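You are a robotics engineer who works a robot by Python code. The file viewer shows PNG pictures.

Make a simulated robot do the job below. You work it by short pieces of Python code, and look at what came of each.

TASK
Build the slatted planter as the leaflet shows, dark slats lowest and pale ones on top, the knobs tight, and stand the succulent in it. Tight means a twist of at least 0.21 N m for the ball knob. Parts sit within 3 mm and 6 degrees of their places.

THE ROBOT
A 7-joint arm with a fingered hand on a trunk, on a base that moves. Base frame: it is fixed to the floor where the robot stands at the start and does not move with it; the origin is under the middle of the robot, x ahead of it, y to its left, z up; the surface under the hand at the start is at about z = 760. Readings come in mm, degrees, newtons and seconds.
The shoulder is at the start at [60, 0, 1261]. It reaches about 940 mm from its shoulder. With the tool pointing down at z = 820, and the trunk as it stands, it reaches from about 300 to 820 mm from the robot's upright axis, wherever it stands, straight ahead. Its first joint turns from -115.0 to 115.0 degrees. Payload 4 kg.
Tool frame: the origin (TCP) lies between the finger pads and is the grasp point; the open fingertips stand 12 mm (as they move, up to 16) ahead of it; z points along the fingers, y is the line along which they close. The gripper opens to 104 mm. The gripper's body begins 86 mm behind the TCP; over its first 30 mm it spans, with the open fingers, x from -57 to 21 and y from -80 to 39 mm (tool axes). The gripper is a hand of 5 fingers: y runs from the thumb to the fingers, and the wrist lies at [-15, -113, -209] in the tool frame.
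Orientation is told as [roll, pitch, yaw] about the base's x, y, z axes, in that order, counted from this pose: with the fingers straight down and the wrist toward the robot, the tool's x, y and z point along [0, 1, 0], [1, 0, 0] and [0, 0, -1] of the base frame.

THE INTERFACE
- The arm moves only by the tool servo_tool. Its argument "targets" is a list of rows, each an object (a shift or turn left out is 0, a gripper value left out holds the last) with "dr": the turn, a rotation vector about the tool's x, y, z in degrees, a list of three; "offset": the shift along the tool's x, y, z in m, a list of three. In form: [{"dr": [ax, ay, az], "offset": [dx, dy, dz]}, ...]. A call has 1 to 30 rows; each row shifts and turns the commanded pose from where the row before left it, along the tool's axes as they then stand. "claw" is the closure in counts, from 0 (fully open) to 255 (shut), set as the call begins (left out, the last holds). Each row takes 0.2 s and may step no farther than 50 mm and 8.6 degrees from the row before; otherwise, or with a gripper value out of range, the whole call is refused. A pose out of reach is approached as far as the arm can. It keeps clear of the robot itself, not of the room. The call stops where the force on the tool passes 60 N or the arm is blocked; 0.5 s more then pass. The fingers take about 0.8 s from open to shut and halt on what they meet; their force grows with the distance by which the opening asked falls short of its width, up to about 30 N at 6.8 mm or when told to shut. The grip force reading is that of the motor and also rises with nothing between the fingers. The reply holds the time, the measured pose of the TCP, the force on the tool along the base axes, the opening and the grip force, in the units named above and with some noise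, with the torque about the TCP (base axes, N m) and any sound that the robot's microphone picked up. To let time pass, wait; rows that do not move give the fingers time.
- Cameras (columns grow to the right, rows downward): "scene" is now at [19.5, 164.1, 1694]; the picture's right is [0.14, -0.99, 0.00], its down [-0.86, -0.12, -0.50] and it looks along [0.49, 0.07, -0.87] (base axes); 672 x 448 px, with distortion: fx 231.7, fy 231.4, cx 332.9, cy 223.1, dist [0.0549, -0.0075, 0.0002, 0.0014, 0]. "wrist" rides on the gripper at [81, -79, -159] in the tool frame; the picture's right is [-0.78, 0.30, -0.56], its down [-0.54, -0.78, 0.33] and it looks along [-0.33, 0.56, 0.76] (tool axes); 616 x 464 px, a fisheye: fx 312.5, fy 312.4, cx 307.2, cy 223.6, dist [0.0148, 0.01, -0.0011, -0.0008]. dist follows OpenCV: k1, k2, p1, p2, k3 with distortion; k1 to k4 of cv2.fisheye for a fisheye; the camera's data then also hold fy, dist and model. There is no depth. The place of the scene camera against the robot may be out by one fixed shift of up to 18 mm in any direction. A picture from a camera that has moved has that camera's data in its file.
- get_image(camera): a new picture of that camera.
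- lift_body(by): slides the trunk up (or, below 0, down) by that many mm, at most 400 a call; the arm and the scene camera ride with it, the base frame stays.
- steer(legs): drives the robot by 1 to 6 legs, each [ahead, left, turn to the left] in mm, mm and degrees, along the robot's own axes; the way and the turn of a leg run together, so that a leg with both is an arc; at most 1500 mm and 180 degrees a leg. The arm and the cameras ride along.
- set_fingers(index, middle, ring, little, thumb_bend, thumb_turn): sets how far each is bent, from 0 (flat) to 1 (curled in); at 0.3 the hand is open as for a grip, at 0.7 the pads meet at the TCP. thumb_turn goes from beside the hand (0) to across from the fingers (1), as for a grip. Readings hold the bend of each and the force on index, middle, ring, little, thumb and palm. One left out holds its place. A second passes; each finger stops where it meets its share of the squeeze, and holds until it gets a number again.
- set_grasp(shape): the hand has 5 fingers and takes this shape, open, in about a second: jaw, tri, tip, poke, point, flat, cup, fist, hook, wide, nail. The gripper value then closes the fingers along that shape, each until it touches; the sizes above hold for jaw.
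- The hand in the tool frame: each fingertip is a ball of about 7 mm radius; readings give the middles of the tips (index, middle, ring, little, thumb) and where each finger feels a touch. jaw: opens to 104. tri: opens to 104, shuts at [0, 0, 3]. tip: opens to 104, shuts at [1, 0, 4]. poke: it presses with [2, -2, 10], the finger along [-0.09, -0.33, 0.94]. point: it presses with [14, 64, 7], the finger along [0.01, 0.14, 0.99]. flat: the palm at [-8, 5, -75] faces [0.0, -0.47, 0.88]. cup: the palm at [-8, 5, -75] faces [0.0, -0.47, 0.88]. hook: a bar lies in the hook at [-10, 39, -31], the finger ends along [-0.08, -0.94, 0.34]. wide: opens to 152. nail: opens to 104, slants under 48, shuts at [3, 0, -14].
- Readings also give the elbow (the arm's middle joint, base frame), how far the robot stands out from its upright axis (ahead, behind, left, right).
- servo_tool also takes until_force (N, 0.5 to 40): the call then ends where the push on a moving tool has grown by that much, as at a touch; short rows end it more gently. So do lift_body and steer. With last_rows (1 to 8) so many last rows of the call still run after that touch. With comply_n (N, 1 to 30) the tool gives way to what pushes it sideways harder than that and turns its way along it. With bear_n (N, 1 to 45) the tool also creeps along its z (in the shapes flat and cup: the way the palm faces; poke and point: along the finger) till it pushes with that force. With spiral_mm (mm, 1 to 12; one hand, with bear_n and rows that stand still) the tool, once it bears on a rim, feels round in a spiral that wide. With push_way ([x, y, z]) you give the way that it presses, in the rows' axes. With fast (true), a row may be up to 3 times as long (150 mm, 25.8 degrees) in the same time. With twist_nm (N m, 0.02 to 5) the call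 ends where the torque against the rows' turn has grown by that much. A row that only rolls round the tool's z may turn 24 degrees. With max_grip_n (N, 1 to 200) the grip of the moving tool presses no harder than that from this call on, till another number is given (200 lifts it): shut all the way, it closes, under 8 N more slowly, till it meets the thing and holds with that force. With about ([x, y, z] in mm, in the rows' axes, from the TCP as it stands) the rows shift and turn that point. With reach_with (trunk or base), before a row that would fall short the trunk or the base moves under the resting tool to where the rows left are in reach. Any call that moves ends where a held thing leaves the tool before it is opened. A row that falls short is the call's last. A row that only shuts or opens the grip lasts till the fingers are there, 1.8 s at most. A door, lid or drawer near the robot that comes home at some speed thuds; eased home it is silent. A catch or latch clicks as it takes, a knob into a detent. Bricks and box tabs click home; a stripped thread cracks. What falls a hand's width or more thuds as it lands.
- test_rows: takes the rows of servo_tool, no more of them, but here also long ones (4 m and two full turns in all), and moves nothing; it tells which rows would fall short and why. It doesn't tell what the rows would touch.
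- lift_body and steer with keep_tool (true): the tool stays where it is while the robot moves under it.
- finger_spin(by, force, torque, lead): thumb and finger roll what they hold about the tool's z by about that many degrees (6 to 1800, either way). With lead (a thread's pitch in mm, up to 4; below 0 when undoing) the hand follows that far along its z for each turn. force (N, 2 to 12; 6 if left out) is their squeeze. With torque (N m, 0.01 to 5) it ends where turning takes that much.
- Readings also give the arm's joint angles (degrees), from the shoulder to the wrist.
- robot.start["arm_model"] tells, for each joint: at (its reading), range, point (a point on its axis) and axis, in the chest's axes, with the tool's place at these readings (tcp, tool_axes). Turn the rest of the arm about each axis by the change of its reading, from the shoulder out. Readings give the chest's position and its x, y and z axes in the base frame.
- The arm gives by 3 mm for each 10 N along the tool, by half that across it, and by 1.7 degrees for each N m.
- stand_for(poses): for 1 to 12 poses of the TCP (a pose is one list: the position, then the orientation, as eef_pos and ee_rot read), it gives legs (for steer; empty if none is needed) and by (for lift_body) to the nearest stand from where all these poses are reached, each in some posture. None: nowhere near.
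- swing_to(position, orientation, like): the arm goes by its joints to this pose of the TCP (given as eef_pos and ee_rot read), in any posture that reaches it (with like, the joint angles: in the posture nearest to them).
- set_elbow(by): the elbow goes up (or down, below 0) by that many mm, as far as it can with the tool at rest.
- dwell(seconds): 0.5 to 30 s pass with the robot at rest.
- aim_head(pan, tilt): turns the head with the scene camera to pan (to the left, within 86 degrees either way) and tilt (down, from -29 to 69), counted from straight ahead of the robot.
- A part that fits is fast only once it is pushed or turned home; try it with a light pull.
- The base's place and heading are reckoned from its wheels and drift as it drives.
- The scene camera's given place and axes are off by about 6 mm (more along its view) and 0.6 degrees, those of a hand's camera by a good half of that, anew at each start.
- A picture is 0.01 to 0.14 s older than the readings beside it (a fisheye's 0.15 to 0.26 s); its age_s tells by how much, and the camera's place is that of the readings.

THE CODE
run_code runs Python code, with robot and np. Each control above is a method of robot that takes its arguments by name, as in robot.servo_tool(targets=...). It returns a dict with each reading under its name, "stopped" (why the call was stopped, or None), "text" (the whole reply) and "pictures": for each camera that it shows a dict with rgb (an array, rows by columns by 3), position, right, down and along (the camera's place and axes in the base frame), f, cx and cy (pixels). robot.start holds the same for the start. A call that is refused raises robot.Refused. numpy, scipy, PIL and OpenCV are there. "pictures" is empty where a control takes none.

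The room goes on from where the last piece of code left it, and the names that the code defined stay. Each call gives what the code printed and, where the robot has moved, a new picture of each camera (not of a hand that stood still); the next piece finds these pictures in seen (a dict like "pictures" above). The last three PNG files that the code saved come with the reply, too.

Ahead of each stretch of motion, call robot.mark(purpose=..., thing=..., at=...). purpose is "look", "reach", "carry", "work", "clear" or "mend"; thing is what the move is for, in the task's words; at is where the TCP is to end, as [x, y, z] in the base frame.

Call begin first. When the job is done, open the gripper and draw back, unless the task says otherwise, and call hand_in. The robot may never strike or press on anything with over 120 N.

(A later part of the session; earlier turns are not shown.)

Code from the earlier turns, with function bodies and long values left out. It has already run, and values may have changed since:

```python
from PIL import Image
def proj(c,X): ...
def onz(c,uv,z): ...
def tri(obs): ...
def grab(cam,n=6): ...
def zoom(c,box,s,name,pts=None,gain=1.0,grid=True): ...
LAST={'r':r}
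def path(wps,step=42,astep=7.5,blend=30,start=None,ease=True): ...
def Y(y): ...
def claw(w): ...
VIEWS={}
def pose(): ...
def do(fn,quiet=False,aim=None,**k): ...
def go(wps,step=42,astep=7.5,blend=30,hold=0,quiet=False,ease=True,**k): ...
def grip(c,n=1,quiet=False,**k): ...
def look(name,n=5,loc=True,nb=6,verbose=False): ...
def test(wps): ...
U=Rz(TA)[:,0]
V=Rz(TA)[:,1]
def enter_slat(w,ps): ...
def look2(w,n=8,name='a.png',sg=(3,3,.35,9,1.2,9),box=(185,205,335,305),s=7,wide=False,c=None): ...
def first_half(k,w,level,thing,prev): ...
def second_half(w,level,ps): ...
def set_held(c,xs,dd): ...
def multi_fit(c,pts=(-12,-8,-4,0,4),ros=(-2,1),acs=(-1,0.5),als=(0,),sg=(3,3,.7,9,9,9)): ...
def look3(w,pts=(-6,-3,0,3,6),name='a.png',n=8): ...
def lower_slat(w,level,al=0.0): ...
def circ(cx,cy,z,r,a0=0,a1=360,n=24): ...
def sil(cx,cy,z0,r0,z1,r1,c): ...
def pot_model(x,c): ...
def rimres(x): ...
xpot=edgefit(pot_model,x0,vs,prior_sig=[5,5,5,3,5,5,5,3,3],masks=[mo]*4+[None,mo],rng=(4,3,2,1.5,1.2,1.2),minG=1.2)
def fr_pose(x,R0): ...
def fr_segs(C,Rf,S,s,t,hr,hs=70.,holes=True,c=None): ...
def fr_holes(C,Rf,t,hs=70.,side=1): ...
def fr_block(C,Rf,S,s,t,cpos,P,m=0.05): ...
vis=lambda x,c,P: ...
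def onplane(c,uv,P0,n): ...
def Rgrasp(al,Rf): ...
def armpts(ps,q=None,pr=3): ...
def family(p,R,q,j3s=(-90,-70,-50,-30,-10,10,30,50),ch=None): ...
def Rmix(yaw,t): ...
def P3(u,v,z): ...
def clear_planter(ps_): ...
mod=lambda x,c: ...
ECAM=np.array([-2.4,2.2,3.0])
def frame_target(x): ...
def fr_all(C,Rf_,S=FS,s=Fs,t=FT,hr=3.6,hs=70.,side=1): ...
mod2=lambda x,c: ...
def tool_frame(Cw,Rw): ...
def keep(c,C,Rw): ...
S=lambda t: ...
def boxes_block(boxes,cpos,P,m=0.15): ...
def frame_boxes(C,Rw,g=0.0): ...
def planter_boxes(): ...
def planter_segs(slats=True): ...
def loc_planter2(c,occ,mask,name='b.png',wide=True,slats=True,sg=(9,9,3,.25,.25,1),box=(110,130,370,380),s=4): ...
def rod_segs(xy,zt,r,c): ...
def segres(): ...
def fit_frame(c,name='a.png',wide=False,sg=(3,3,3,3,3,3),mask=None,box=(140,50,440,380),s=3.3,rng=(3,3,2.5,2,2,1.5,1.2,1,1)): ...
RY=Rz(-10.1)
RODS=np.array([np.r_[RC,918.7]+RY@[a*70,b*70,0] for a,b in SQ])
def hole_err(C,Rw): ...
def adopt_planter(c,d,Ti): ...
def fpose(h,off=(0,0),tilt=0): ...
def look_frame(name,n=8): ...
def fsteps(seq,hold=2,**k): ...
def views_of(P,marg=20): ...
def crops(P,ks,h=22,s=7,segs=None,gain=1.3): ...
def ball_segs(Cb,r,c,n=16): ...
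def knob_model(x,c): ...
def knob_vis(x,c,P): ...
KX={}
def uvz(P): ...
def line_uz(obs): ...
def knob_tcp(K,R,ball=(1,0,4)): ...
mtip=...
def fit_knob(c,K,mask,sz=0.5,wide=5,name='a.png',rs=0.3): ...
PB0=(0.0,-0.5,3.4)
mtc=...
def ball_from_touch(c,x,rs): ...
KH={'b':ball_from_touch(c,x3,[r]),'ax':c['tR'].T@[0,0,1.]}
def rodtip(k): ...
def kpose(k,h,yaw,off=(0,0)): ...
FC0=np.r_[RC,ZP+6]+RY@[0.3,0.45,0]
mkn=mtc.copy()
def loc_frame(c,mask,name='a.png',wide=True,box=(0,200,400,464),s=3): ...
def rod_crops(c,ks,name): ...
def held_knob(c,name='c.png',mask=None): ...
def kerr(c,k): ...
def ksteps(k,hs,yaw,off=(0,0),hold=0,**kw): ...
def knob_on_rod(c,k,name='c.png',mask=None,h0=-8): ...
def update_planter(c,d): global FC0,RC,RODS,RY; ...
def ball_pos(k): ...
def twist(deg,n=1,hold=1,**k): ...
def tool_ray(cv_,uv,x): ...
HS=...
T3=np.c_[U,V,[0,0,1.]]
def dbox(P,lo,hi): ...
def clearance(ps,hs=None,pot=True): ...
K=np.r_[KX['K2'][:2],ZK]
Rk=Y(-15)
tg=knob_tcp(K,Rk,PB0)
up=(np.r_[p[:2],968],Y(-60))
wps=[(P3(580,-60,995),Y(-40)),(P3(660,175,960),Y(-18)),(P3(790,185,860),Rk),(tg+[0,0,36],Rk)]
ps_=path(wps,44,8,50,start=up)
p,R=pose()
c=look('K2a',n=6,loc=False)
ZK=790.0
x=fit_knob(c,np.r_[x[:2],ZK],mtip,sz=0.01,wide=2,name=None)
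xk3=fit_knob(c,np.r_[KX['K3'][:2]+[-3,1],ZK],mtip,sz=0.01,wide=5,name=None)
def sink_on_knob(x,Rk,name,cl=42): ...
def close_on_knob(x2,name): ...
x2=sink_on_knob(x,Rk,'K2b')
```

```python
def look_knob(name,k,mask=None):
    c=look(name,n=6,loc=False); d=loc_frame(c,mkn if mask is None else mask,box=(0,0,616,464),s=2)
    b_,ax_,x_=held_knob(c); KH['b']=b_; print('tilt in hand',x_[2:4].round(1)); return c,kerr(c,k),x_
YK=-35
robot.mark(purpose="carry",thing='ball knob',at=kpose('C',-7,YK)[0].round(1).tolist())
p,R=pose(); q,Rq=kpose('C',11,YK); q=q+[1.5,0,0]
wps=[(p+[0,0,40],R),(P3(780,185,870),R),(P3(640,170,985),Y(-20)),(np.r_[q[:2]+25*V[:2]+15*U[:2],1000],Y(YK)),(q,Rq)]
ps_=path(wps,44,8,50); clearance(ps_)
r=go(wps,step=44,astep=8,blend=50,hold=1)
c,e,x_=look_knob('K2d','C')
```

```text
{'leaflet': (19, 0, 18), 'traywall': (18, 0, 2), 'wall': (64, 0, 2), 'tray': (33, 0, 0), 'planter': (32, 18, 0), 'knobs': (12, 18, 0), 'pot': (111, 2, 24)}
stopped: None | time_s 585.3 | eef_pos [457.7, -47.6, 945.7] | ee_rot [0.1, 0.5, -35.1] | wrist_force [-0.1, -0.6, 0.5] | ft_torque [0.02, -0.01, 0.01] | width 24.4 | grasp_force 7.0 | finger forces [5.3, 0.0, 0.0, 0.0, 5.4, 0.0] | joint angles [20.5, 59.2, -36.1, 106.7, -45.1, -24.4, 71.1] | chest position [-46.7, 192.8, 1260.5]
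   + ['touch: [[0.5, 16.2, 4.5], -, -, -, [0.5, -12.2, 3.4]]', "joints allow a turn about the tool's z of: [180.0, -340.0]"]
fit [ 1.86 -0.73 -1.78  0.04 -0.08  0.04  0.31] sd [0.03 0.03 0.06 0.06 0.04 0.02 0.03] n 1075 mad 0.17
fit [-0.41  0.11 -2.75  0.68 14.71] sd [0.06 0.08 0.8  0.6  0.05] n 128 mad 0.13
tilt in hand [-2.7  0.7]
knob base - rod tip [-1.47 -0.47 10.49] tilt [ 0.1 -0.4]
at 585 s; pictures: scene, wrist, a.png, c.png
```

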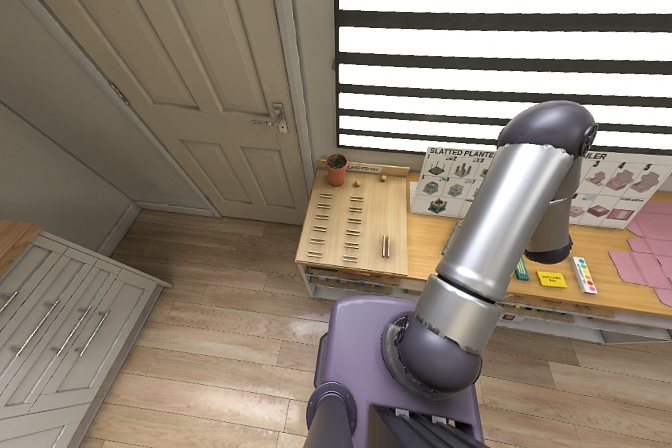

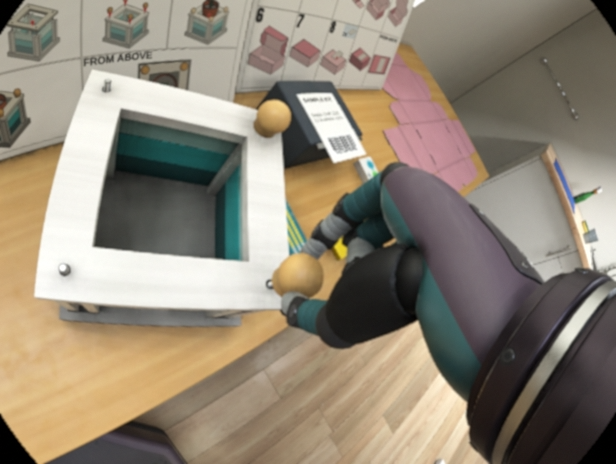

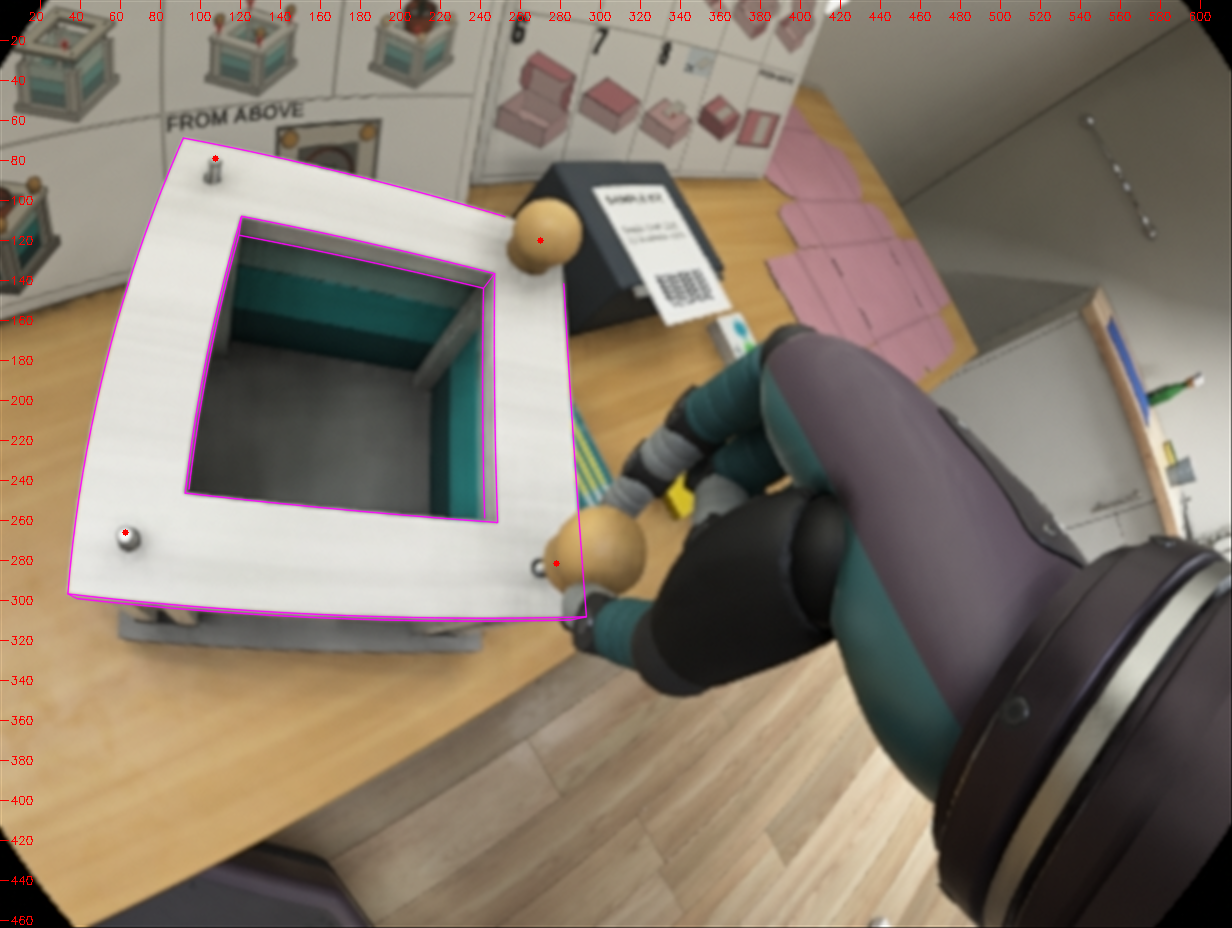

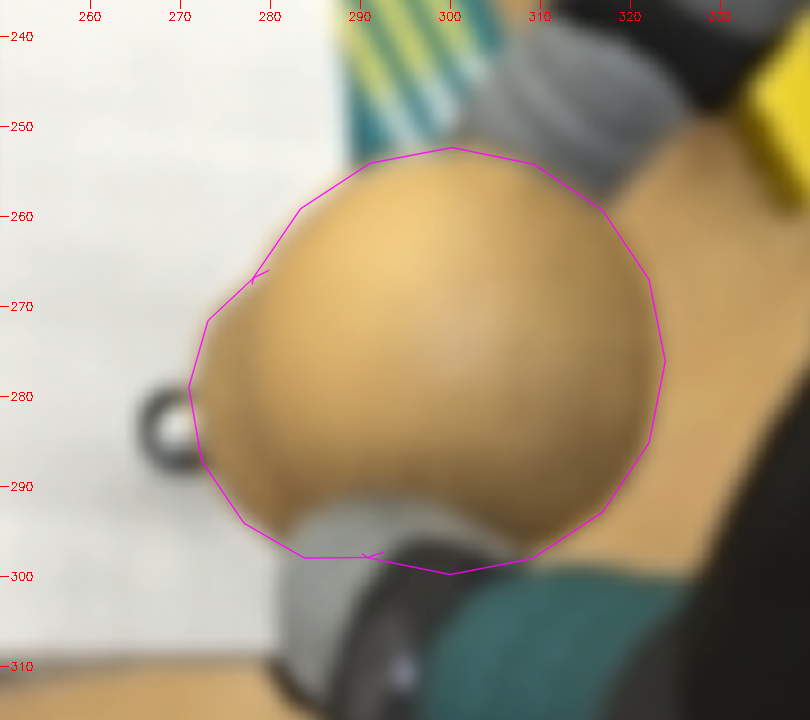

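```python
rod_crops(c,'ADC','a.png')
zoom(c,(240,85,305,150),12,'b.png',gain=1.2)
```

```text
at 585 s; pictures: a.png, b.png
```

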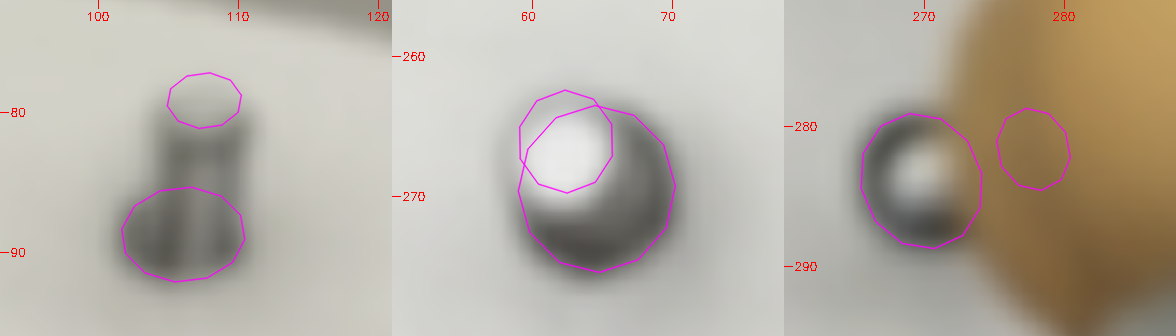

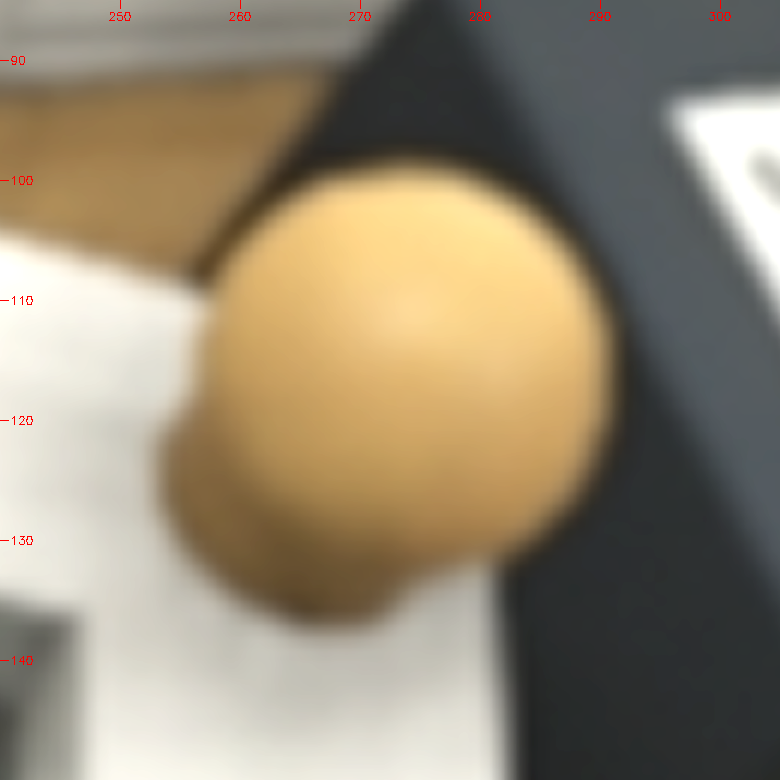

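```python
dD=onz(c,(62.1,267.6),918.7)[0]-rodtip('D'); print(dD)
RODS[3]+=dD; RODS[2]+=0.7*dD; RODS[0]+=0.3*dD; RODL=(RODS-FC0)@RY
def drop_on_rod(k,yaw,name):
    go([kpose(k,3.5,yaw)],step=8,hold=1,quiet=True)
    c,e,x_=look_knob(name+'e',k)
    assert np.abs(e[:2]).max()<2.2
    r=ksteps(k,[min(e[2],3)-0.3,1,-1,-3,-5,-6.5,-8,-9.5],yaw,until_force=2.5)
    c,e,x_=look_knob(name+'f',k); return r,e,x_
r,e,x_=drop_on_rod('C',YK,'K2')
```

```text
[-0.87  0.2   0.  ]
fit [ 2.74  0.28 -1.26  0.11 -0.15  0.04  0.32] sd [0.03 0.03 0.05 0.06 0.04 0.02 0.03] n 1085 mad 0.16
fit [ 0.04  0.05 -2.5   1.03 14.7 ] sd [0.06 0.08 0.81 0.6  0.05] n 129 mad 0.14
tilt in hand [-2.5  1. ]
knob base - rod tip [-0.26 -1.14  3.48] tilt [-0.1  0.1]
stopped in row 8: the force on the tool  [460.4, -47.1, 929.7] F [0.4, 0.5, 1.6] T [0.0, -0.03, -0.01] w 22.7 None
fit [ 2.47 -0.45 -0.86  0.08 -0.12  0.07  0.28] sd [0.03 0.03 0.05 0.05 0.03 0.02 0.03] n 1128 mad 0.16
fit [ 0.64  0.42 -2.34  1.36 14.67] sd [0.06 0.09 0.84 0.63 0.05] n 130 mad 0.12
tilt in hand [-2.3  1.4]
knob base - rod tip [ 0.14  0.16 -6.77] tilt [-0.1  0.2]
at 588 s; pictures: scene, wrist, a.png, c.png
```

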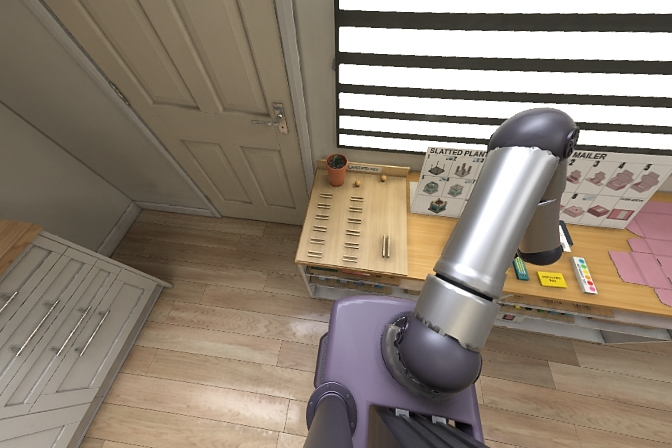

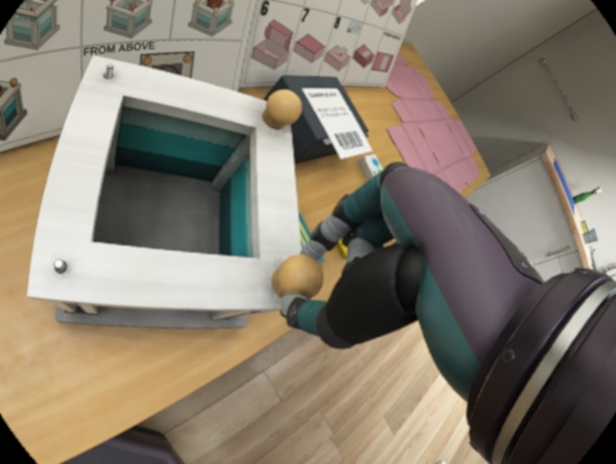

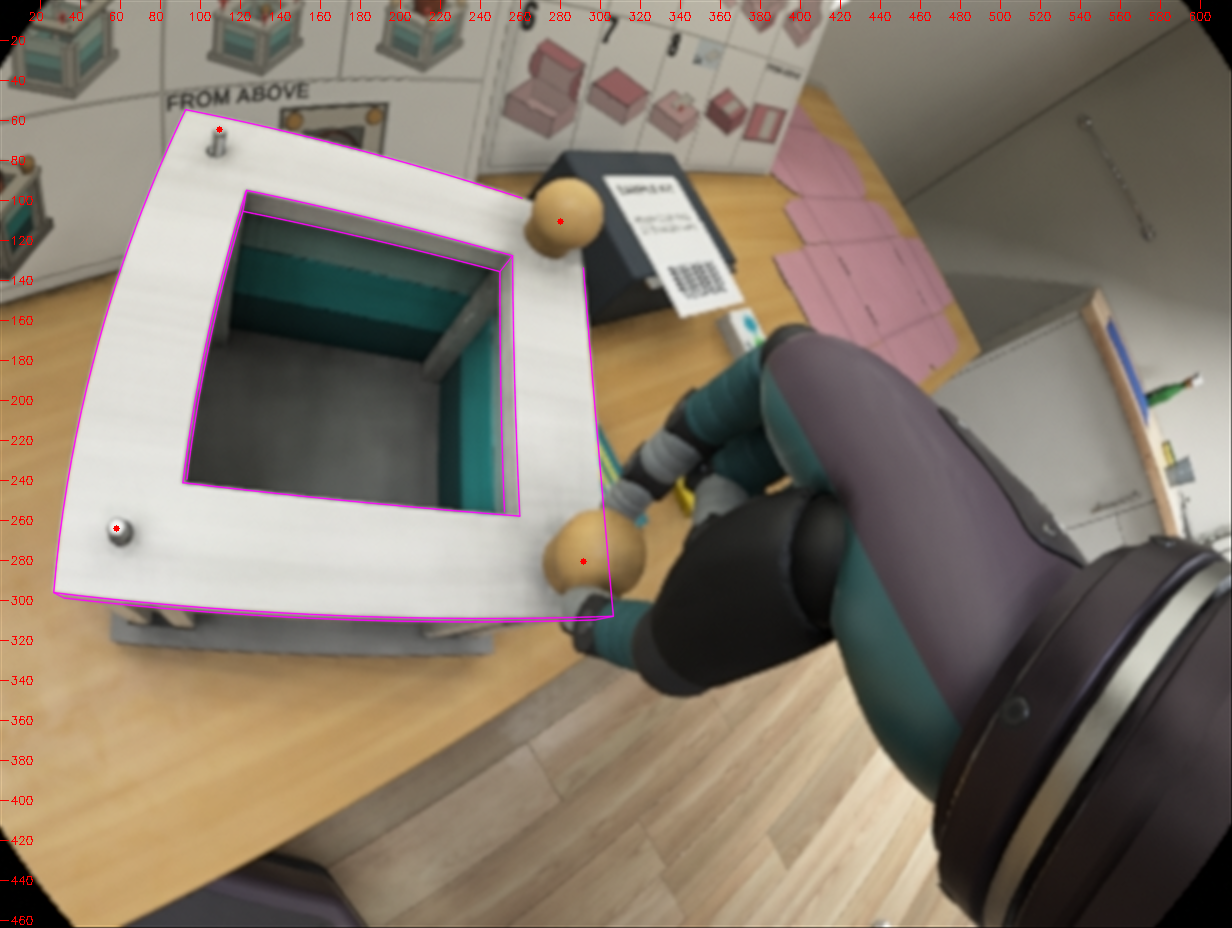

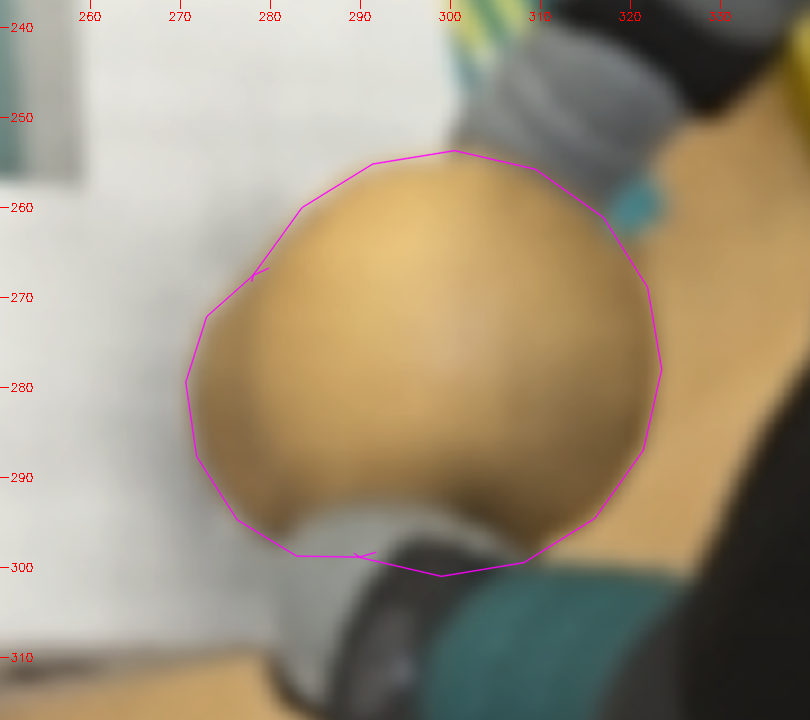

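```python
def spin(k,name,by=1000):
    robot.mark(purpose="work",thing='ball knob',at=(np.array(LAST['r']['eef_pos'])-[0,0,3.5]).round(1).tolist())
    r=do(robot.finger_spin,True,by=by,force=6,lead=1.25)
    print({k_:r.get(k_) for k_ in ('stopped','time_s','eef_pos','ee_rot','fingers rolled','strokes','width','fingertips')},[k_ for k_ in r if 'sound' in k_])
    c=look(name,n=6,loc=False); d=loc_frame(c,mkn,box=(0,0,616,464),s=2,name=None); x=knob_on_rod(c,k,h0=-10); print('ball in tool true',(c['tR'].T@(ball_pos(k)-c['tp'])+ECAM).round(1)); return r,c,d,x
knob_on_rod(VIEWS['K2f'],'C',None)
r,c,d,x=spin('C','K2g')
```

```text
fit [-7.54 -0.    0.   14.85] sd [0.09 0.01 0.01 0.05] n 129 mad 0.15
gap over frame 3.84
{'stopped': None, 'time_s': 636.0, 'eef_pos': [460.2, -46.1, 925.8], 'ee_rot': [-0.1, 0.0, -35.1], 'fingers rolled': 1003.0, 'strokes': 24, 'width': 27.9, 'fingertips': [[7.0, 22.4, 4.4], [-8.2, -1.3, -51.3], [-24.9, -4.8, -58.3], [-37.2, -7.1, -64.7], [-5.8, -21.2, 3.8]]} []
fit [ 2.85  0.41 -1.    0.13 -0.16  0.08  0.3 ] sd [0.03 0.02 0.05 0.05 0.03 0.02 0.03] n 1117 mad 0.15
fit [-11.13  -0.     0.    14.82] sd [0.09 0.01 0.01 0.05] n 127 mad 0.15
gap over frame 0.25
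ball in tool true [0.1 1.8 4.7]
at 636 s; pictures: scene, wrist, c.png
```

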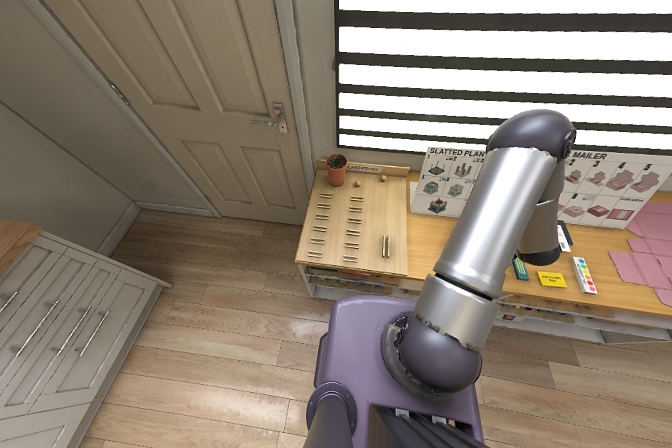

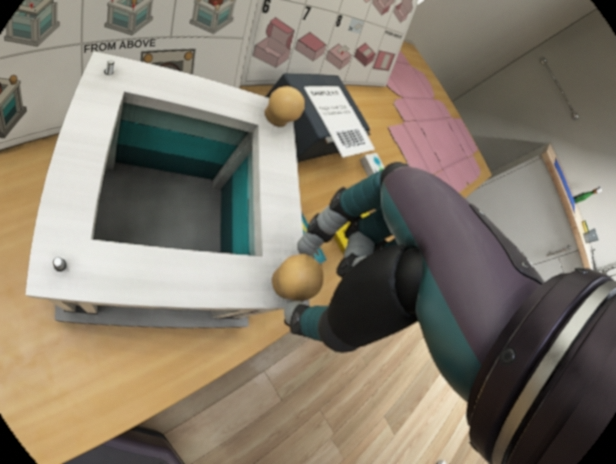

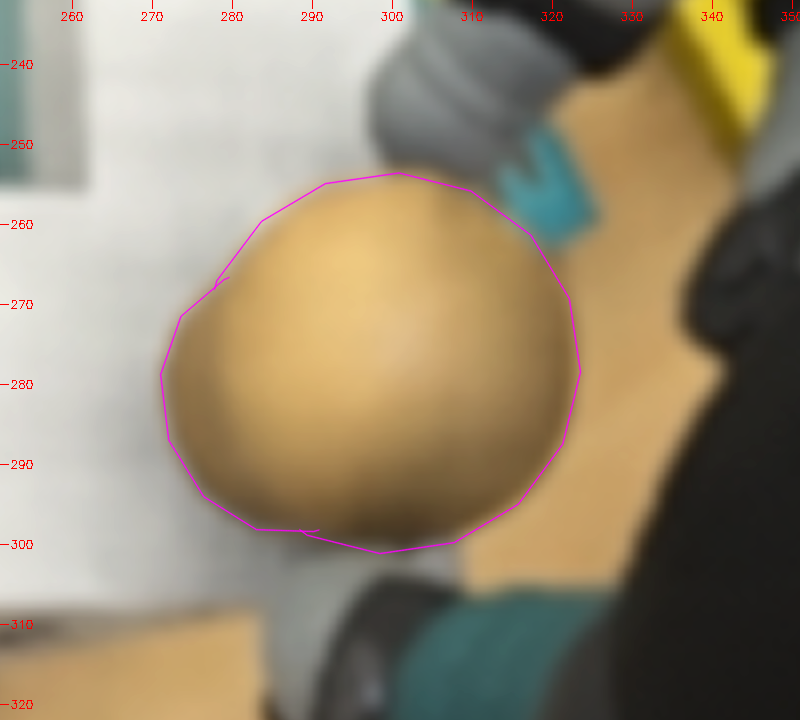

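```python
knob_on_rod(c,'B',None,h0=-10)
r,c,d,x=spin('C','K2h',by=160)
```

```text
fit [-11.73  -0.    -0.    15.03] sd [0.08 0.01 0.01 0.05] n 158 mad 0.12
gap over frame -0.34
{'stopped': None, 'time_s': 650.8, 'eef_pos': [460.1, -46.3, 925.3], 'ee_rot': [-0.2, 0.2, -34.7], 'fingers rolled': 160.0, 'strokes': 6, 'width': 25.8, 'fingertips': [[6.6, 23.0, 5.3], [-8.2, -3.3, -51.2], [-25.1, -6.5, -57.5], [-35.4, -8.0, -64.6], [-5.8, -21.2, 3.8]]} []
fit [ 2.64  0.38 -1.13  0.12 -0.13  0.07  0.3 ] sd [0.03 0.02 0.05 0.05 0.03 0.02 0.03] n 1115 mad 0.14
fit [-11.48  -0.     0.    14.84] sd [0.09 0.01 0.01 0.05] n 133 mad 0.16
gap over frame -0.1
ball in tool true [0.3 1.6 4.3]
at 651 s; pictures: scene, wrist, c.png
```

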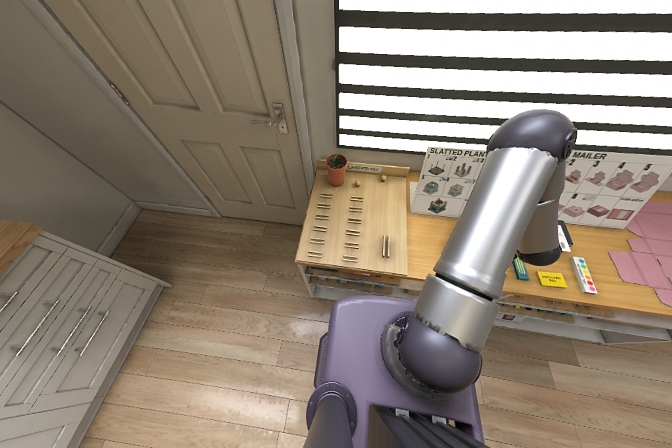

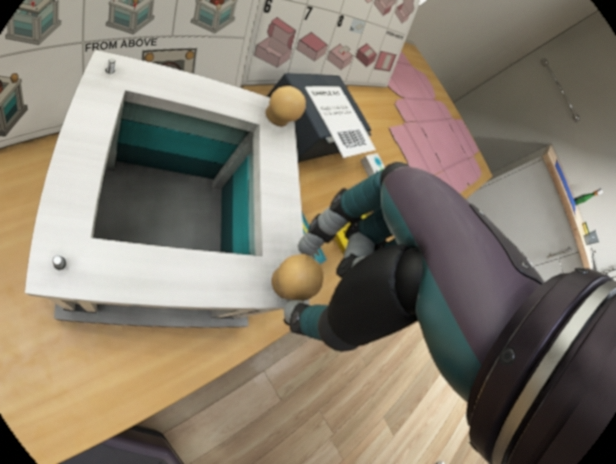

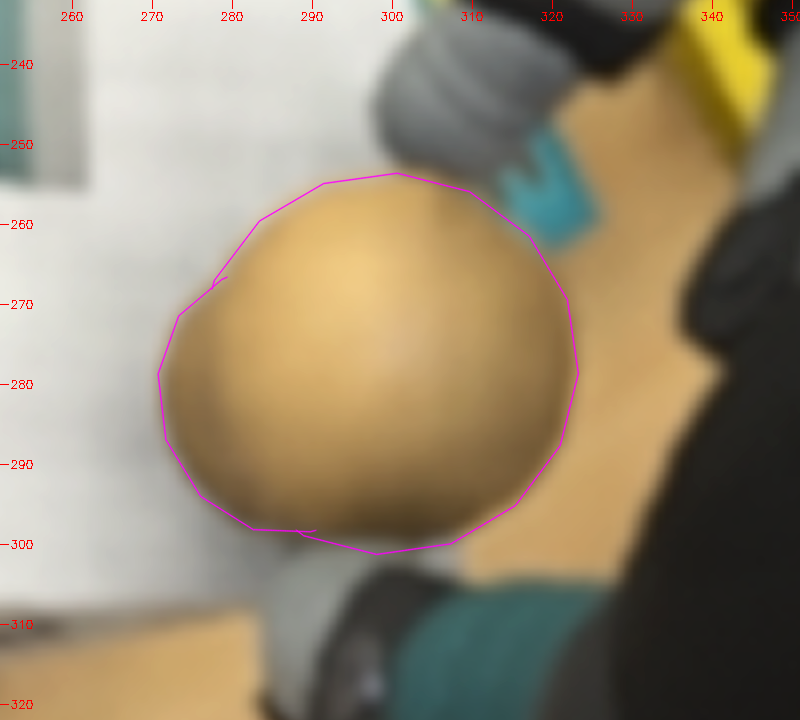

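```python
PLACED=['B','C']
K=np.r_[KX['K4'][:2]+[-2,1],ZK]; Rk=Y(30); tg=knob_tcp(K,Rk,PB0)
p,R=pose(); up=(np.r_[p[:2],968],R)
wps=[(P3(470,-90,1000),Y(-22)),(P3(690,290,950),Y(24)),(tg+[0,0,85],Rk),(tg+[0,0,36],Rk)]
ps_=path(wps,44,8,55,start=up); clearance(ps_+[(tg,Rk)]); armpts(ps_+[(tg,Rk)],pr=5)
robot.mark(purpose="clear",thing='ball knob',at=up[0].round(1).tolist())
grip(claw(44),quiet=True)
go([up],quiet=True,step=30)
robot.mark(purpose="reach",thing='ball knob',at=tg.round(1).tolist())
r=go(wps,step=44,astep=8,blend=55); print(r['fingertips'])
c=look('K4a',n=6,loc=False); x=fit_knob(c,K,mtip,sz=0.01,wide=7)
```

```text
{'leaflet': (135, 9, 0), 'traywall': (37, 19, 2), 'wall': (86, 19, 2), 'tray': (11, 19, 0), 'planter': (58, 0, 0), 'knobs': (32, 0, 0), 'pot': (30, 17, 4)}
0 tcp uvz [ 428. -173.  974.] q [ 19.  53. -35. 110. -48. -22.  70.] err 0.0 0.0 elbow [ 343.  108. 1470.] j6 [ 346.  -93. 1183.]
5 tcp uvz [526.   7. 987.] q [ -3.  48. -32. 114. -40. -20.  61.] err 0.0 0.0 elbow [ 336.  212. 1495.] j6 [ 419.   49. 1197.]
10 tcp uvz [633. 192. 963.] q [-14.  54. -20. 100. -41. -11.  58.] err 0.0 0.0 elbow [ 349.  268. 1468.] j6 [ 519.  190. 1172.]
15 tcp uvz [766. 329. 896.] q [ -1.  76.  17.  59. -55.  13.  41.] err 0.0 0.0 elbow [ 417.  203. 1343.] j6 [ 657.  295. 1106.]
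19 tcp uvz [796. 343. 790.] q [ -2.  99.  28.  32. -53.  18.  24.] err 0.0 0.0 elbow [ 422.  210. 1206.] j6 [ 687.  307. 1000.]
stopped: None | time_s 656.9 | eef_pos [645.6, 582.3, 823.6] | ee_rot [-0.2, 0.3, 29.8] | wrist_force [-0.1, -0.1, 0.9] | ft_torque [-0.01, -0.05, 0.03] | width 43.9 | grasp_force 0.1 | finger forces [0.0, 0.0, 0.0, 0.0, 0.1, 0.0] | joint angles [-0.4, 93.5, 28.6, 38.2, -57.3, 18.7, 28.9] | chest position [-45.7, 194.4, 1263.0]
   + ["joints allow a turn about the tool's z of: [50.0, 0.0]"]
[[-0.3, 29.1, 5.3], [-9.4, -4.0, -46.4], [-25.6, -8.0, -55.1], [-36.0, -7.4, -62.8], [-0.3, -30.2, 3.4]]
Traceback (most recent call last):
  File "code160", line 11, in <module>
    c=look('K4a',n=6,loc=False); x=fit_knob(c,K,mtip,sz=0.01,wide=7)
                                   ~~~~~~~~^^^^^^^^^^^^^^^^^^^^^^^^^
  File "code140", line 6, in fit_knob
    x=edgefit(m,x,[c],prior_sig=[9,9,sz,rs],vis=v,masks=[mask],rng=(2.5,2,1.5,1.2,1.2,1.2),minG=1.0,ds=1.0)
  File "code19", line 31, in edgefit
    e=res(x); w=O[:,7]/np.sqrt(1+(e/(2.0 if it<2 else 0.4))**2)/0.5
  File "code19", line 26, in res
    m=O[:,0]==vi
      ~^^^^^
IndexError: too many indices for array: array is 1-dimensional, but 2 were indexed
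at 657 s; pictures: scene, wrist
```

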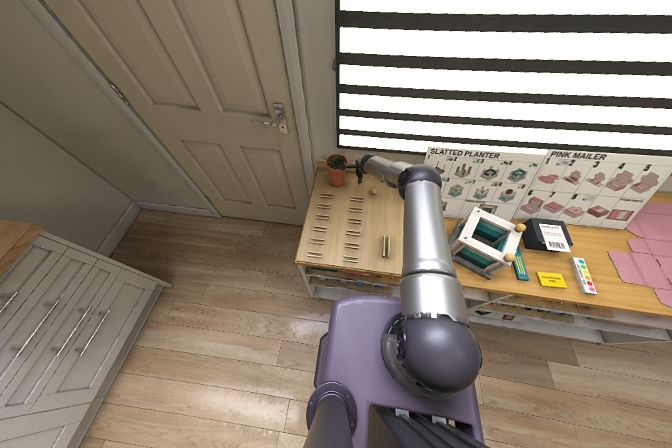

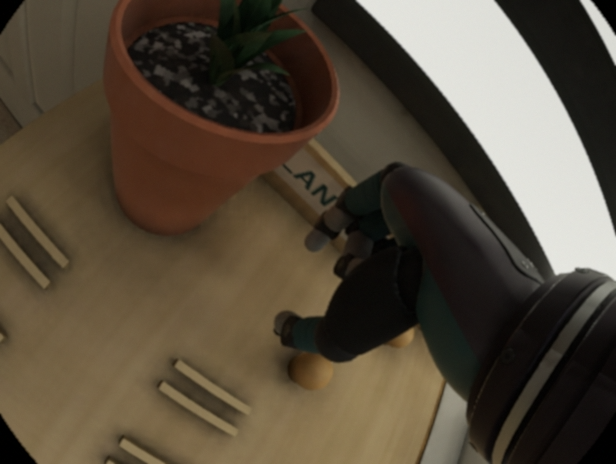

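```python
print(r['text'])
c=look('K4a',n=10,loc=False)
print('K4 now',uvz(onz(c,(311,371),789)[0]),' K3 now',uvz(onz(c,(400,333),789)[0]),'expected K4 px',proj(c,K),'K3 px',proj(c,xk3[:3]))
zoom(c,(230,260,440,420),5,'a.png',gain=2.6)
sc=grab('scene',8); zoom(sc,(320,145,420,225),11,'b.png',gain=1.1)
print(VIEWS['K2h']['r']['fingertips'])
```

```text
time_s: 656.9
eef_pos: [645.6, 582.3, 823.6]
ee_rot: [-0.2, 0.3, 29.8]
wrist_force: [-0.1, -0.1, 0.9]
ft_torque: [-0.01, -0.05, 0.03]
width: 43.9
grasp_force: 0.1
shape: tip
bend: [0.53, 0.93, 0.95, 0.96, 0.53, 1.0]
finger forces: [0.0, 0.0, 0.0, 0.0, 0.1, 0.0]
fingertips: [[-0.3, 29.1, 5.3], [-9.4, -4.0, -46.4], [-25.6, -8.0, -55.1], [-36.0, -7.4, -62.8], [-0.3, -30.2, 3.4]]
joint angles: [-0.4, 93.5, 28.6, 38.2, -57.3, 18.7, 28.9]
elbow: [336.7, 328.5, 1239.9]
joints allow a turn about the tool's z of: [50.0, 0.0]
trunk travel left (down, up): [-841.0, 149.0]
robot x, y, heading: [-50.8, 190.5, 18.9]
stands out: [833.0, 276.0, 276.0, 276.0]
chest position: [-45.7, 194.4, 1263.0]
chest axes: [[0.9459, 0.3246, -0.0025], [-0.3246, 0.9459, -0.0009], [0.002, 0.0016, 1.0]]
head pan, tilt: [7.8, 60.1]
K4 now [762.2 286.6 789. ]  K3 now [841.  215.6 789. ] expected K4 px [[272.42 290.72]] K3 px [[397.92 330.34]]
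[[6.6, 23.0, 5.3], [-8.2, -3.3, -51.2], [-25.1, -6.5, -57.5], [-35.4, -8.0, -64.6], [-5.8, -21.2, 3.8]]
at 657 s; pictures: a.png, b.png
```

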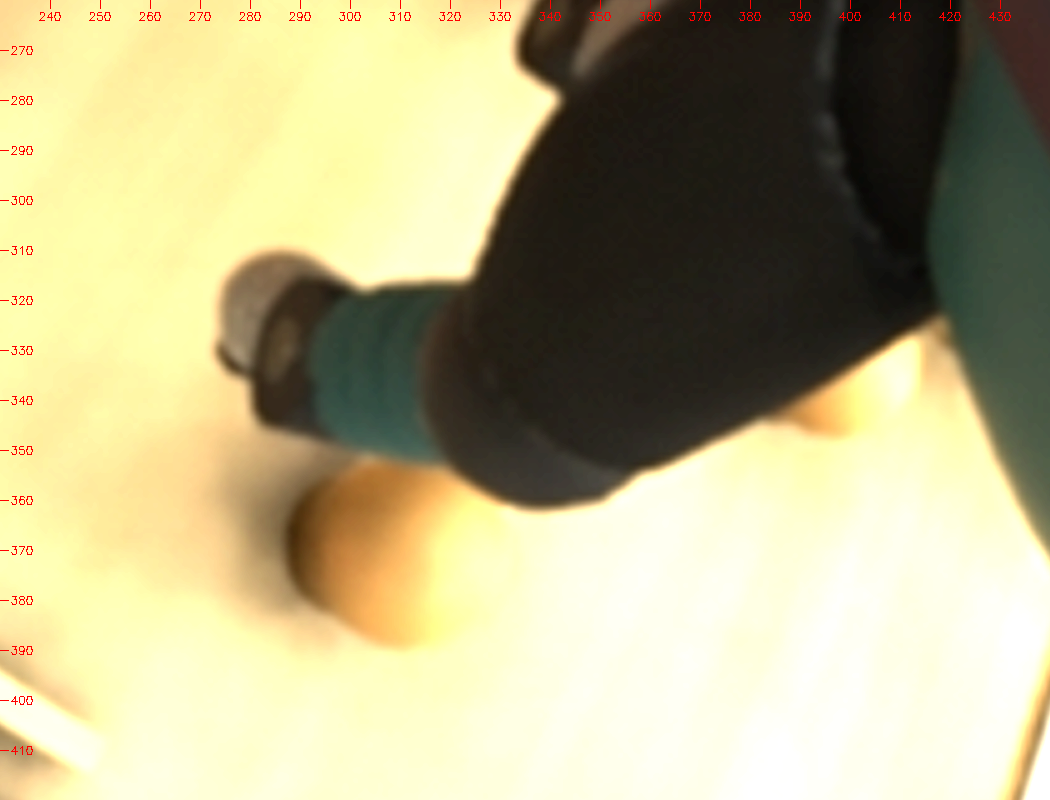

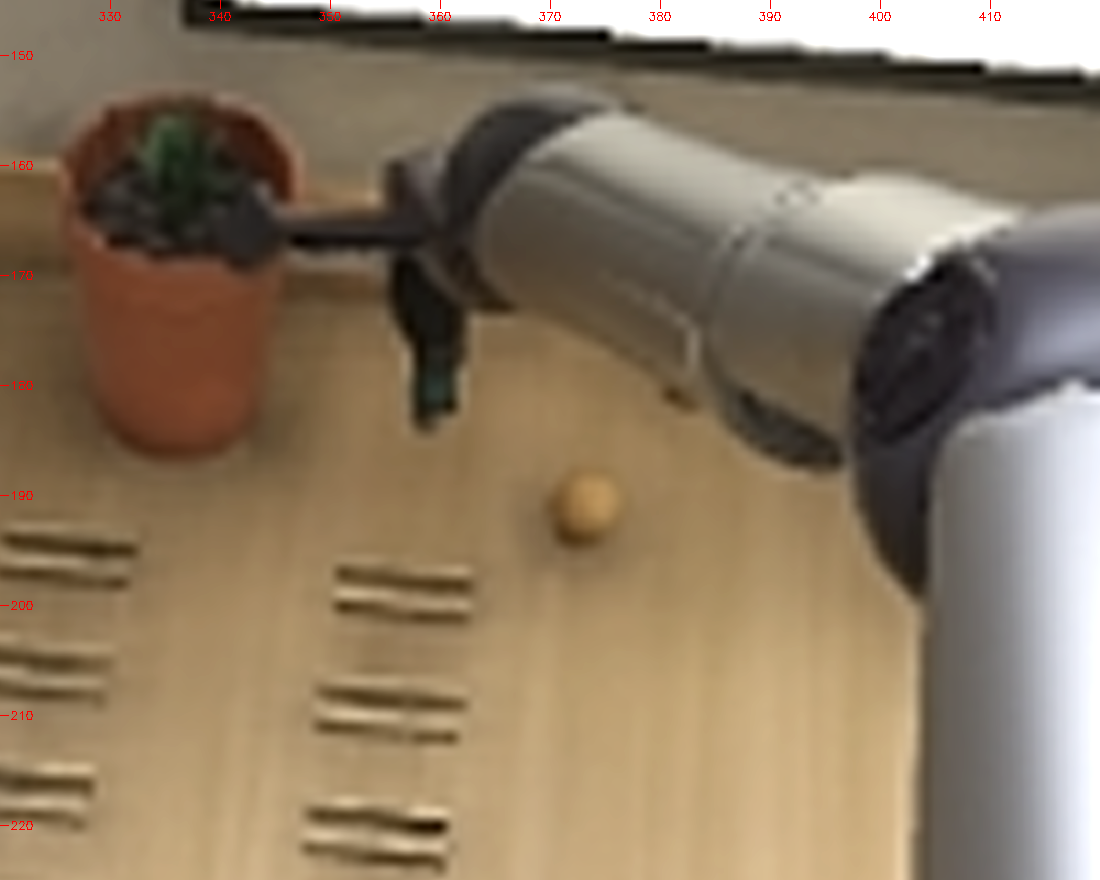

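```python
x=fit_knob(c,P3(762.2,286.6,ZK),mtip,sz=0.01,wide=4,name=None); print(uvz(x[:3]))
Rk=Y(19); tg=knob_tcp(x[:3],Rk,PB0)
robot.mark(purpose="reach",thing='ball knob',at=tg.round(1).tolist())
p,R=pose()
r=go([(p+0.5*(tg+[0,0,36]-p)+[0,0,6],Y(24)),(tg+[0,0,34],Rk)],step=22,blend=20,hold=1)
c=look('K4a2',n=6,loc=False); x=fit_knob(c,x[:3],mtip,sz=0.01,wide=5)
```

```text
fit [629.81 517.34 790.    14.87] sd [0.08 0.13 0.01 0.11] n 93 mad 0.16
ball in tool (true) [-50.87 -42.88  37.27]
[762.9 286.8 790. ]
stopped: None | time_s 659.2 | eef_pos [631.8, 514.8, 824.4] | ee_rot [0.0, 0.2, 19.1] | wrist_force [-0.3, -0.3, -0.1] | ft_torque [-0.02, 0.01, 0.0] | width 43.9 | grasp_force 0.1 | finger forces [0.0, 0.1, 0.0, 0.1, 0.0, 0.1] | joint angles [-4.4, 83.7, 5.0, 55.2, -59.8, 7.9, 60.4] | chest position [-45.8, 193.5, 1258.0]
   + ["joints allow a turn about the tool's z of: [70.0, -10.0]"]
fit [633.71 520.68 790.    14.96] sd [0.86 0.43 0.01 0.29] n 26 mad 0.4
ball in tool (true) [ 2.59  5.45 36.61]
at 659 s; pictures: scene, wrist, a.png
```

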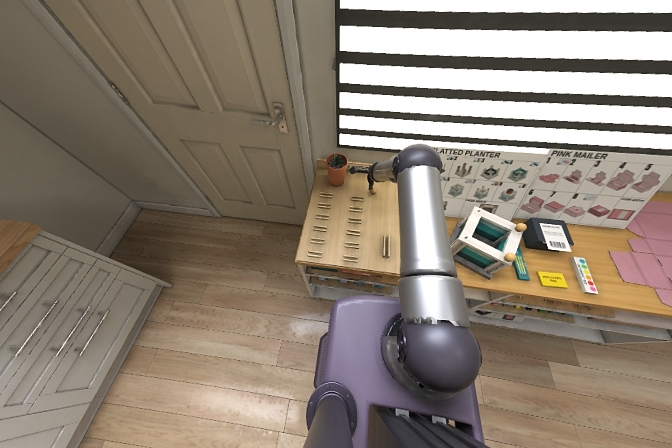

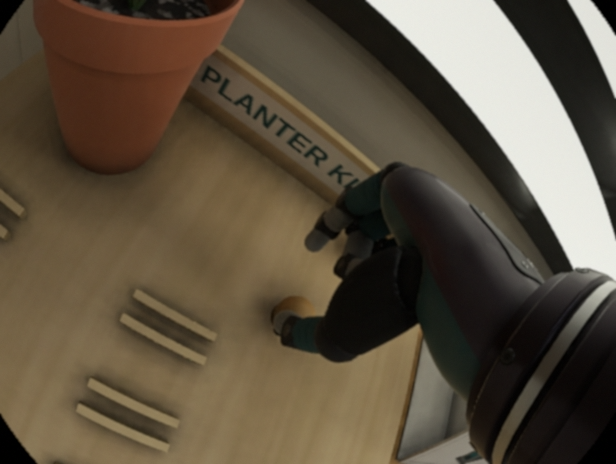

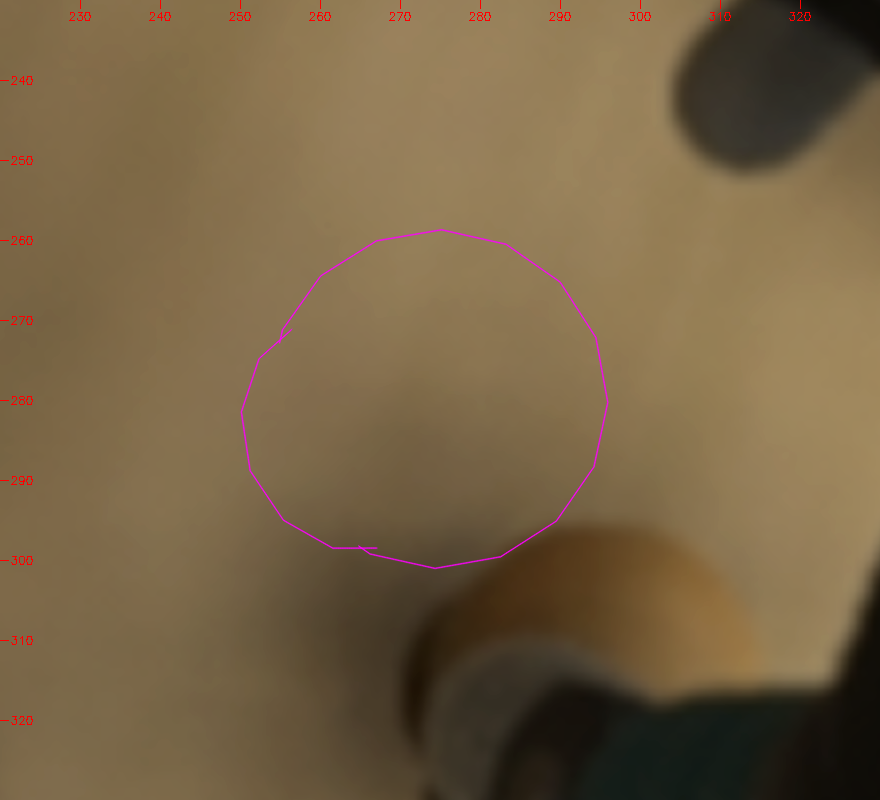

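```python
print(tri([(VIEWS['K4a'],(311.5,369)),(VIEWS['K4a2'],(294.5,316.5))]))
print('now',uvz(onz(c,(294.5,316.5),ZK)[0]))
a=zoom(c,(250,280,340,360),6,None,gain=1.8)
r=do(robot.dwell,True,seconds=1.0)
c2=look('K4a3',n=6,loc=False); b=zoom(c2,(250,280,340,360),6,None,gain=1.8)
Image.fromarray(np.hstack([a,b])).save('a.png')
sc=grab('scene',8); zoom(sc,(320,145,420,225),11,'b.png',gain=1.1)
```

```text
(array([755.71, 391.73, 529.75]), [[-0.8, 0.5], [0.7, -0.6]])
now [750.5 263.8 790. ]
at 660 s; pictures: scene, wrist, a.png, b.png
```

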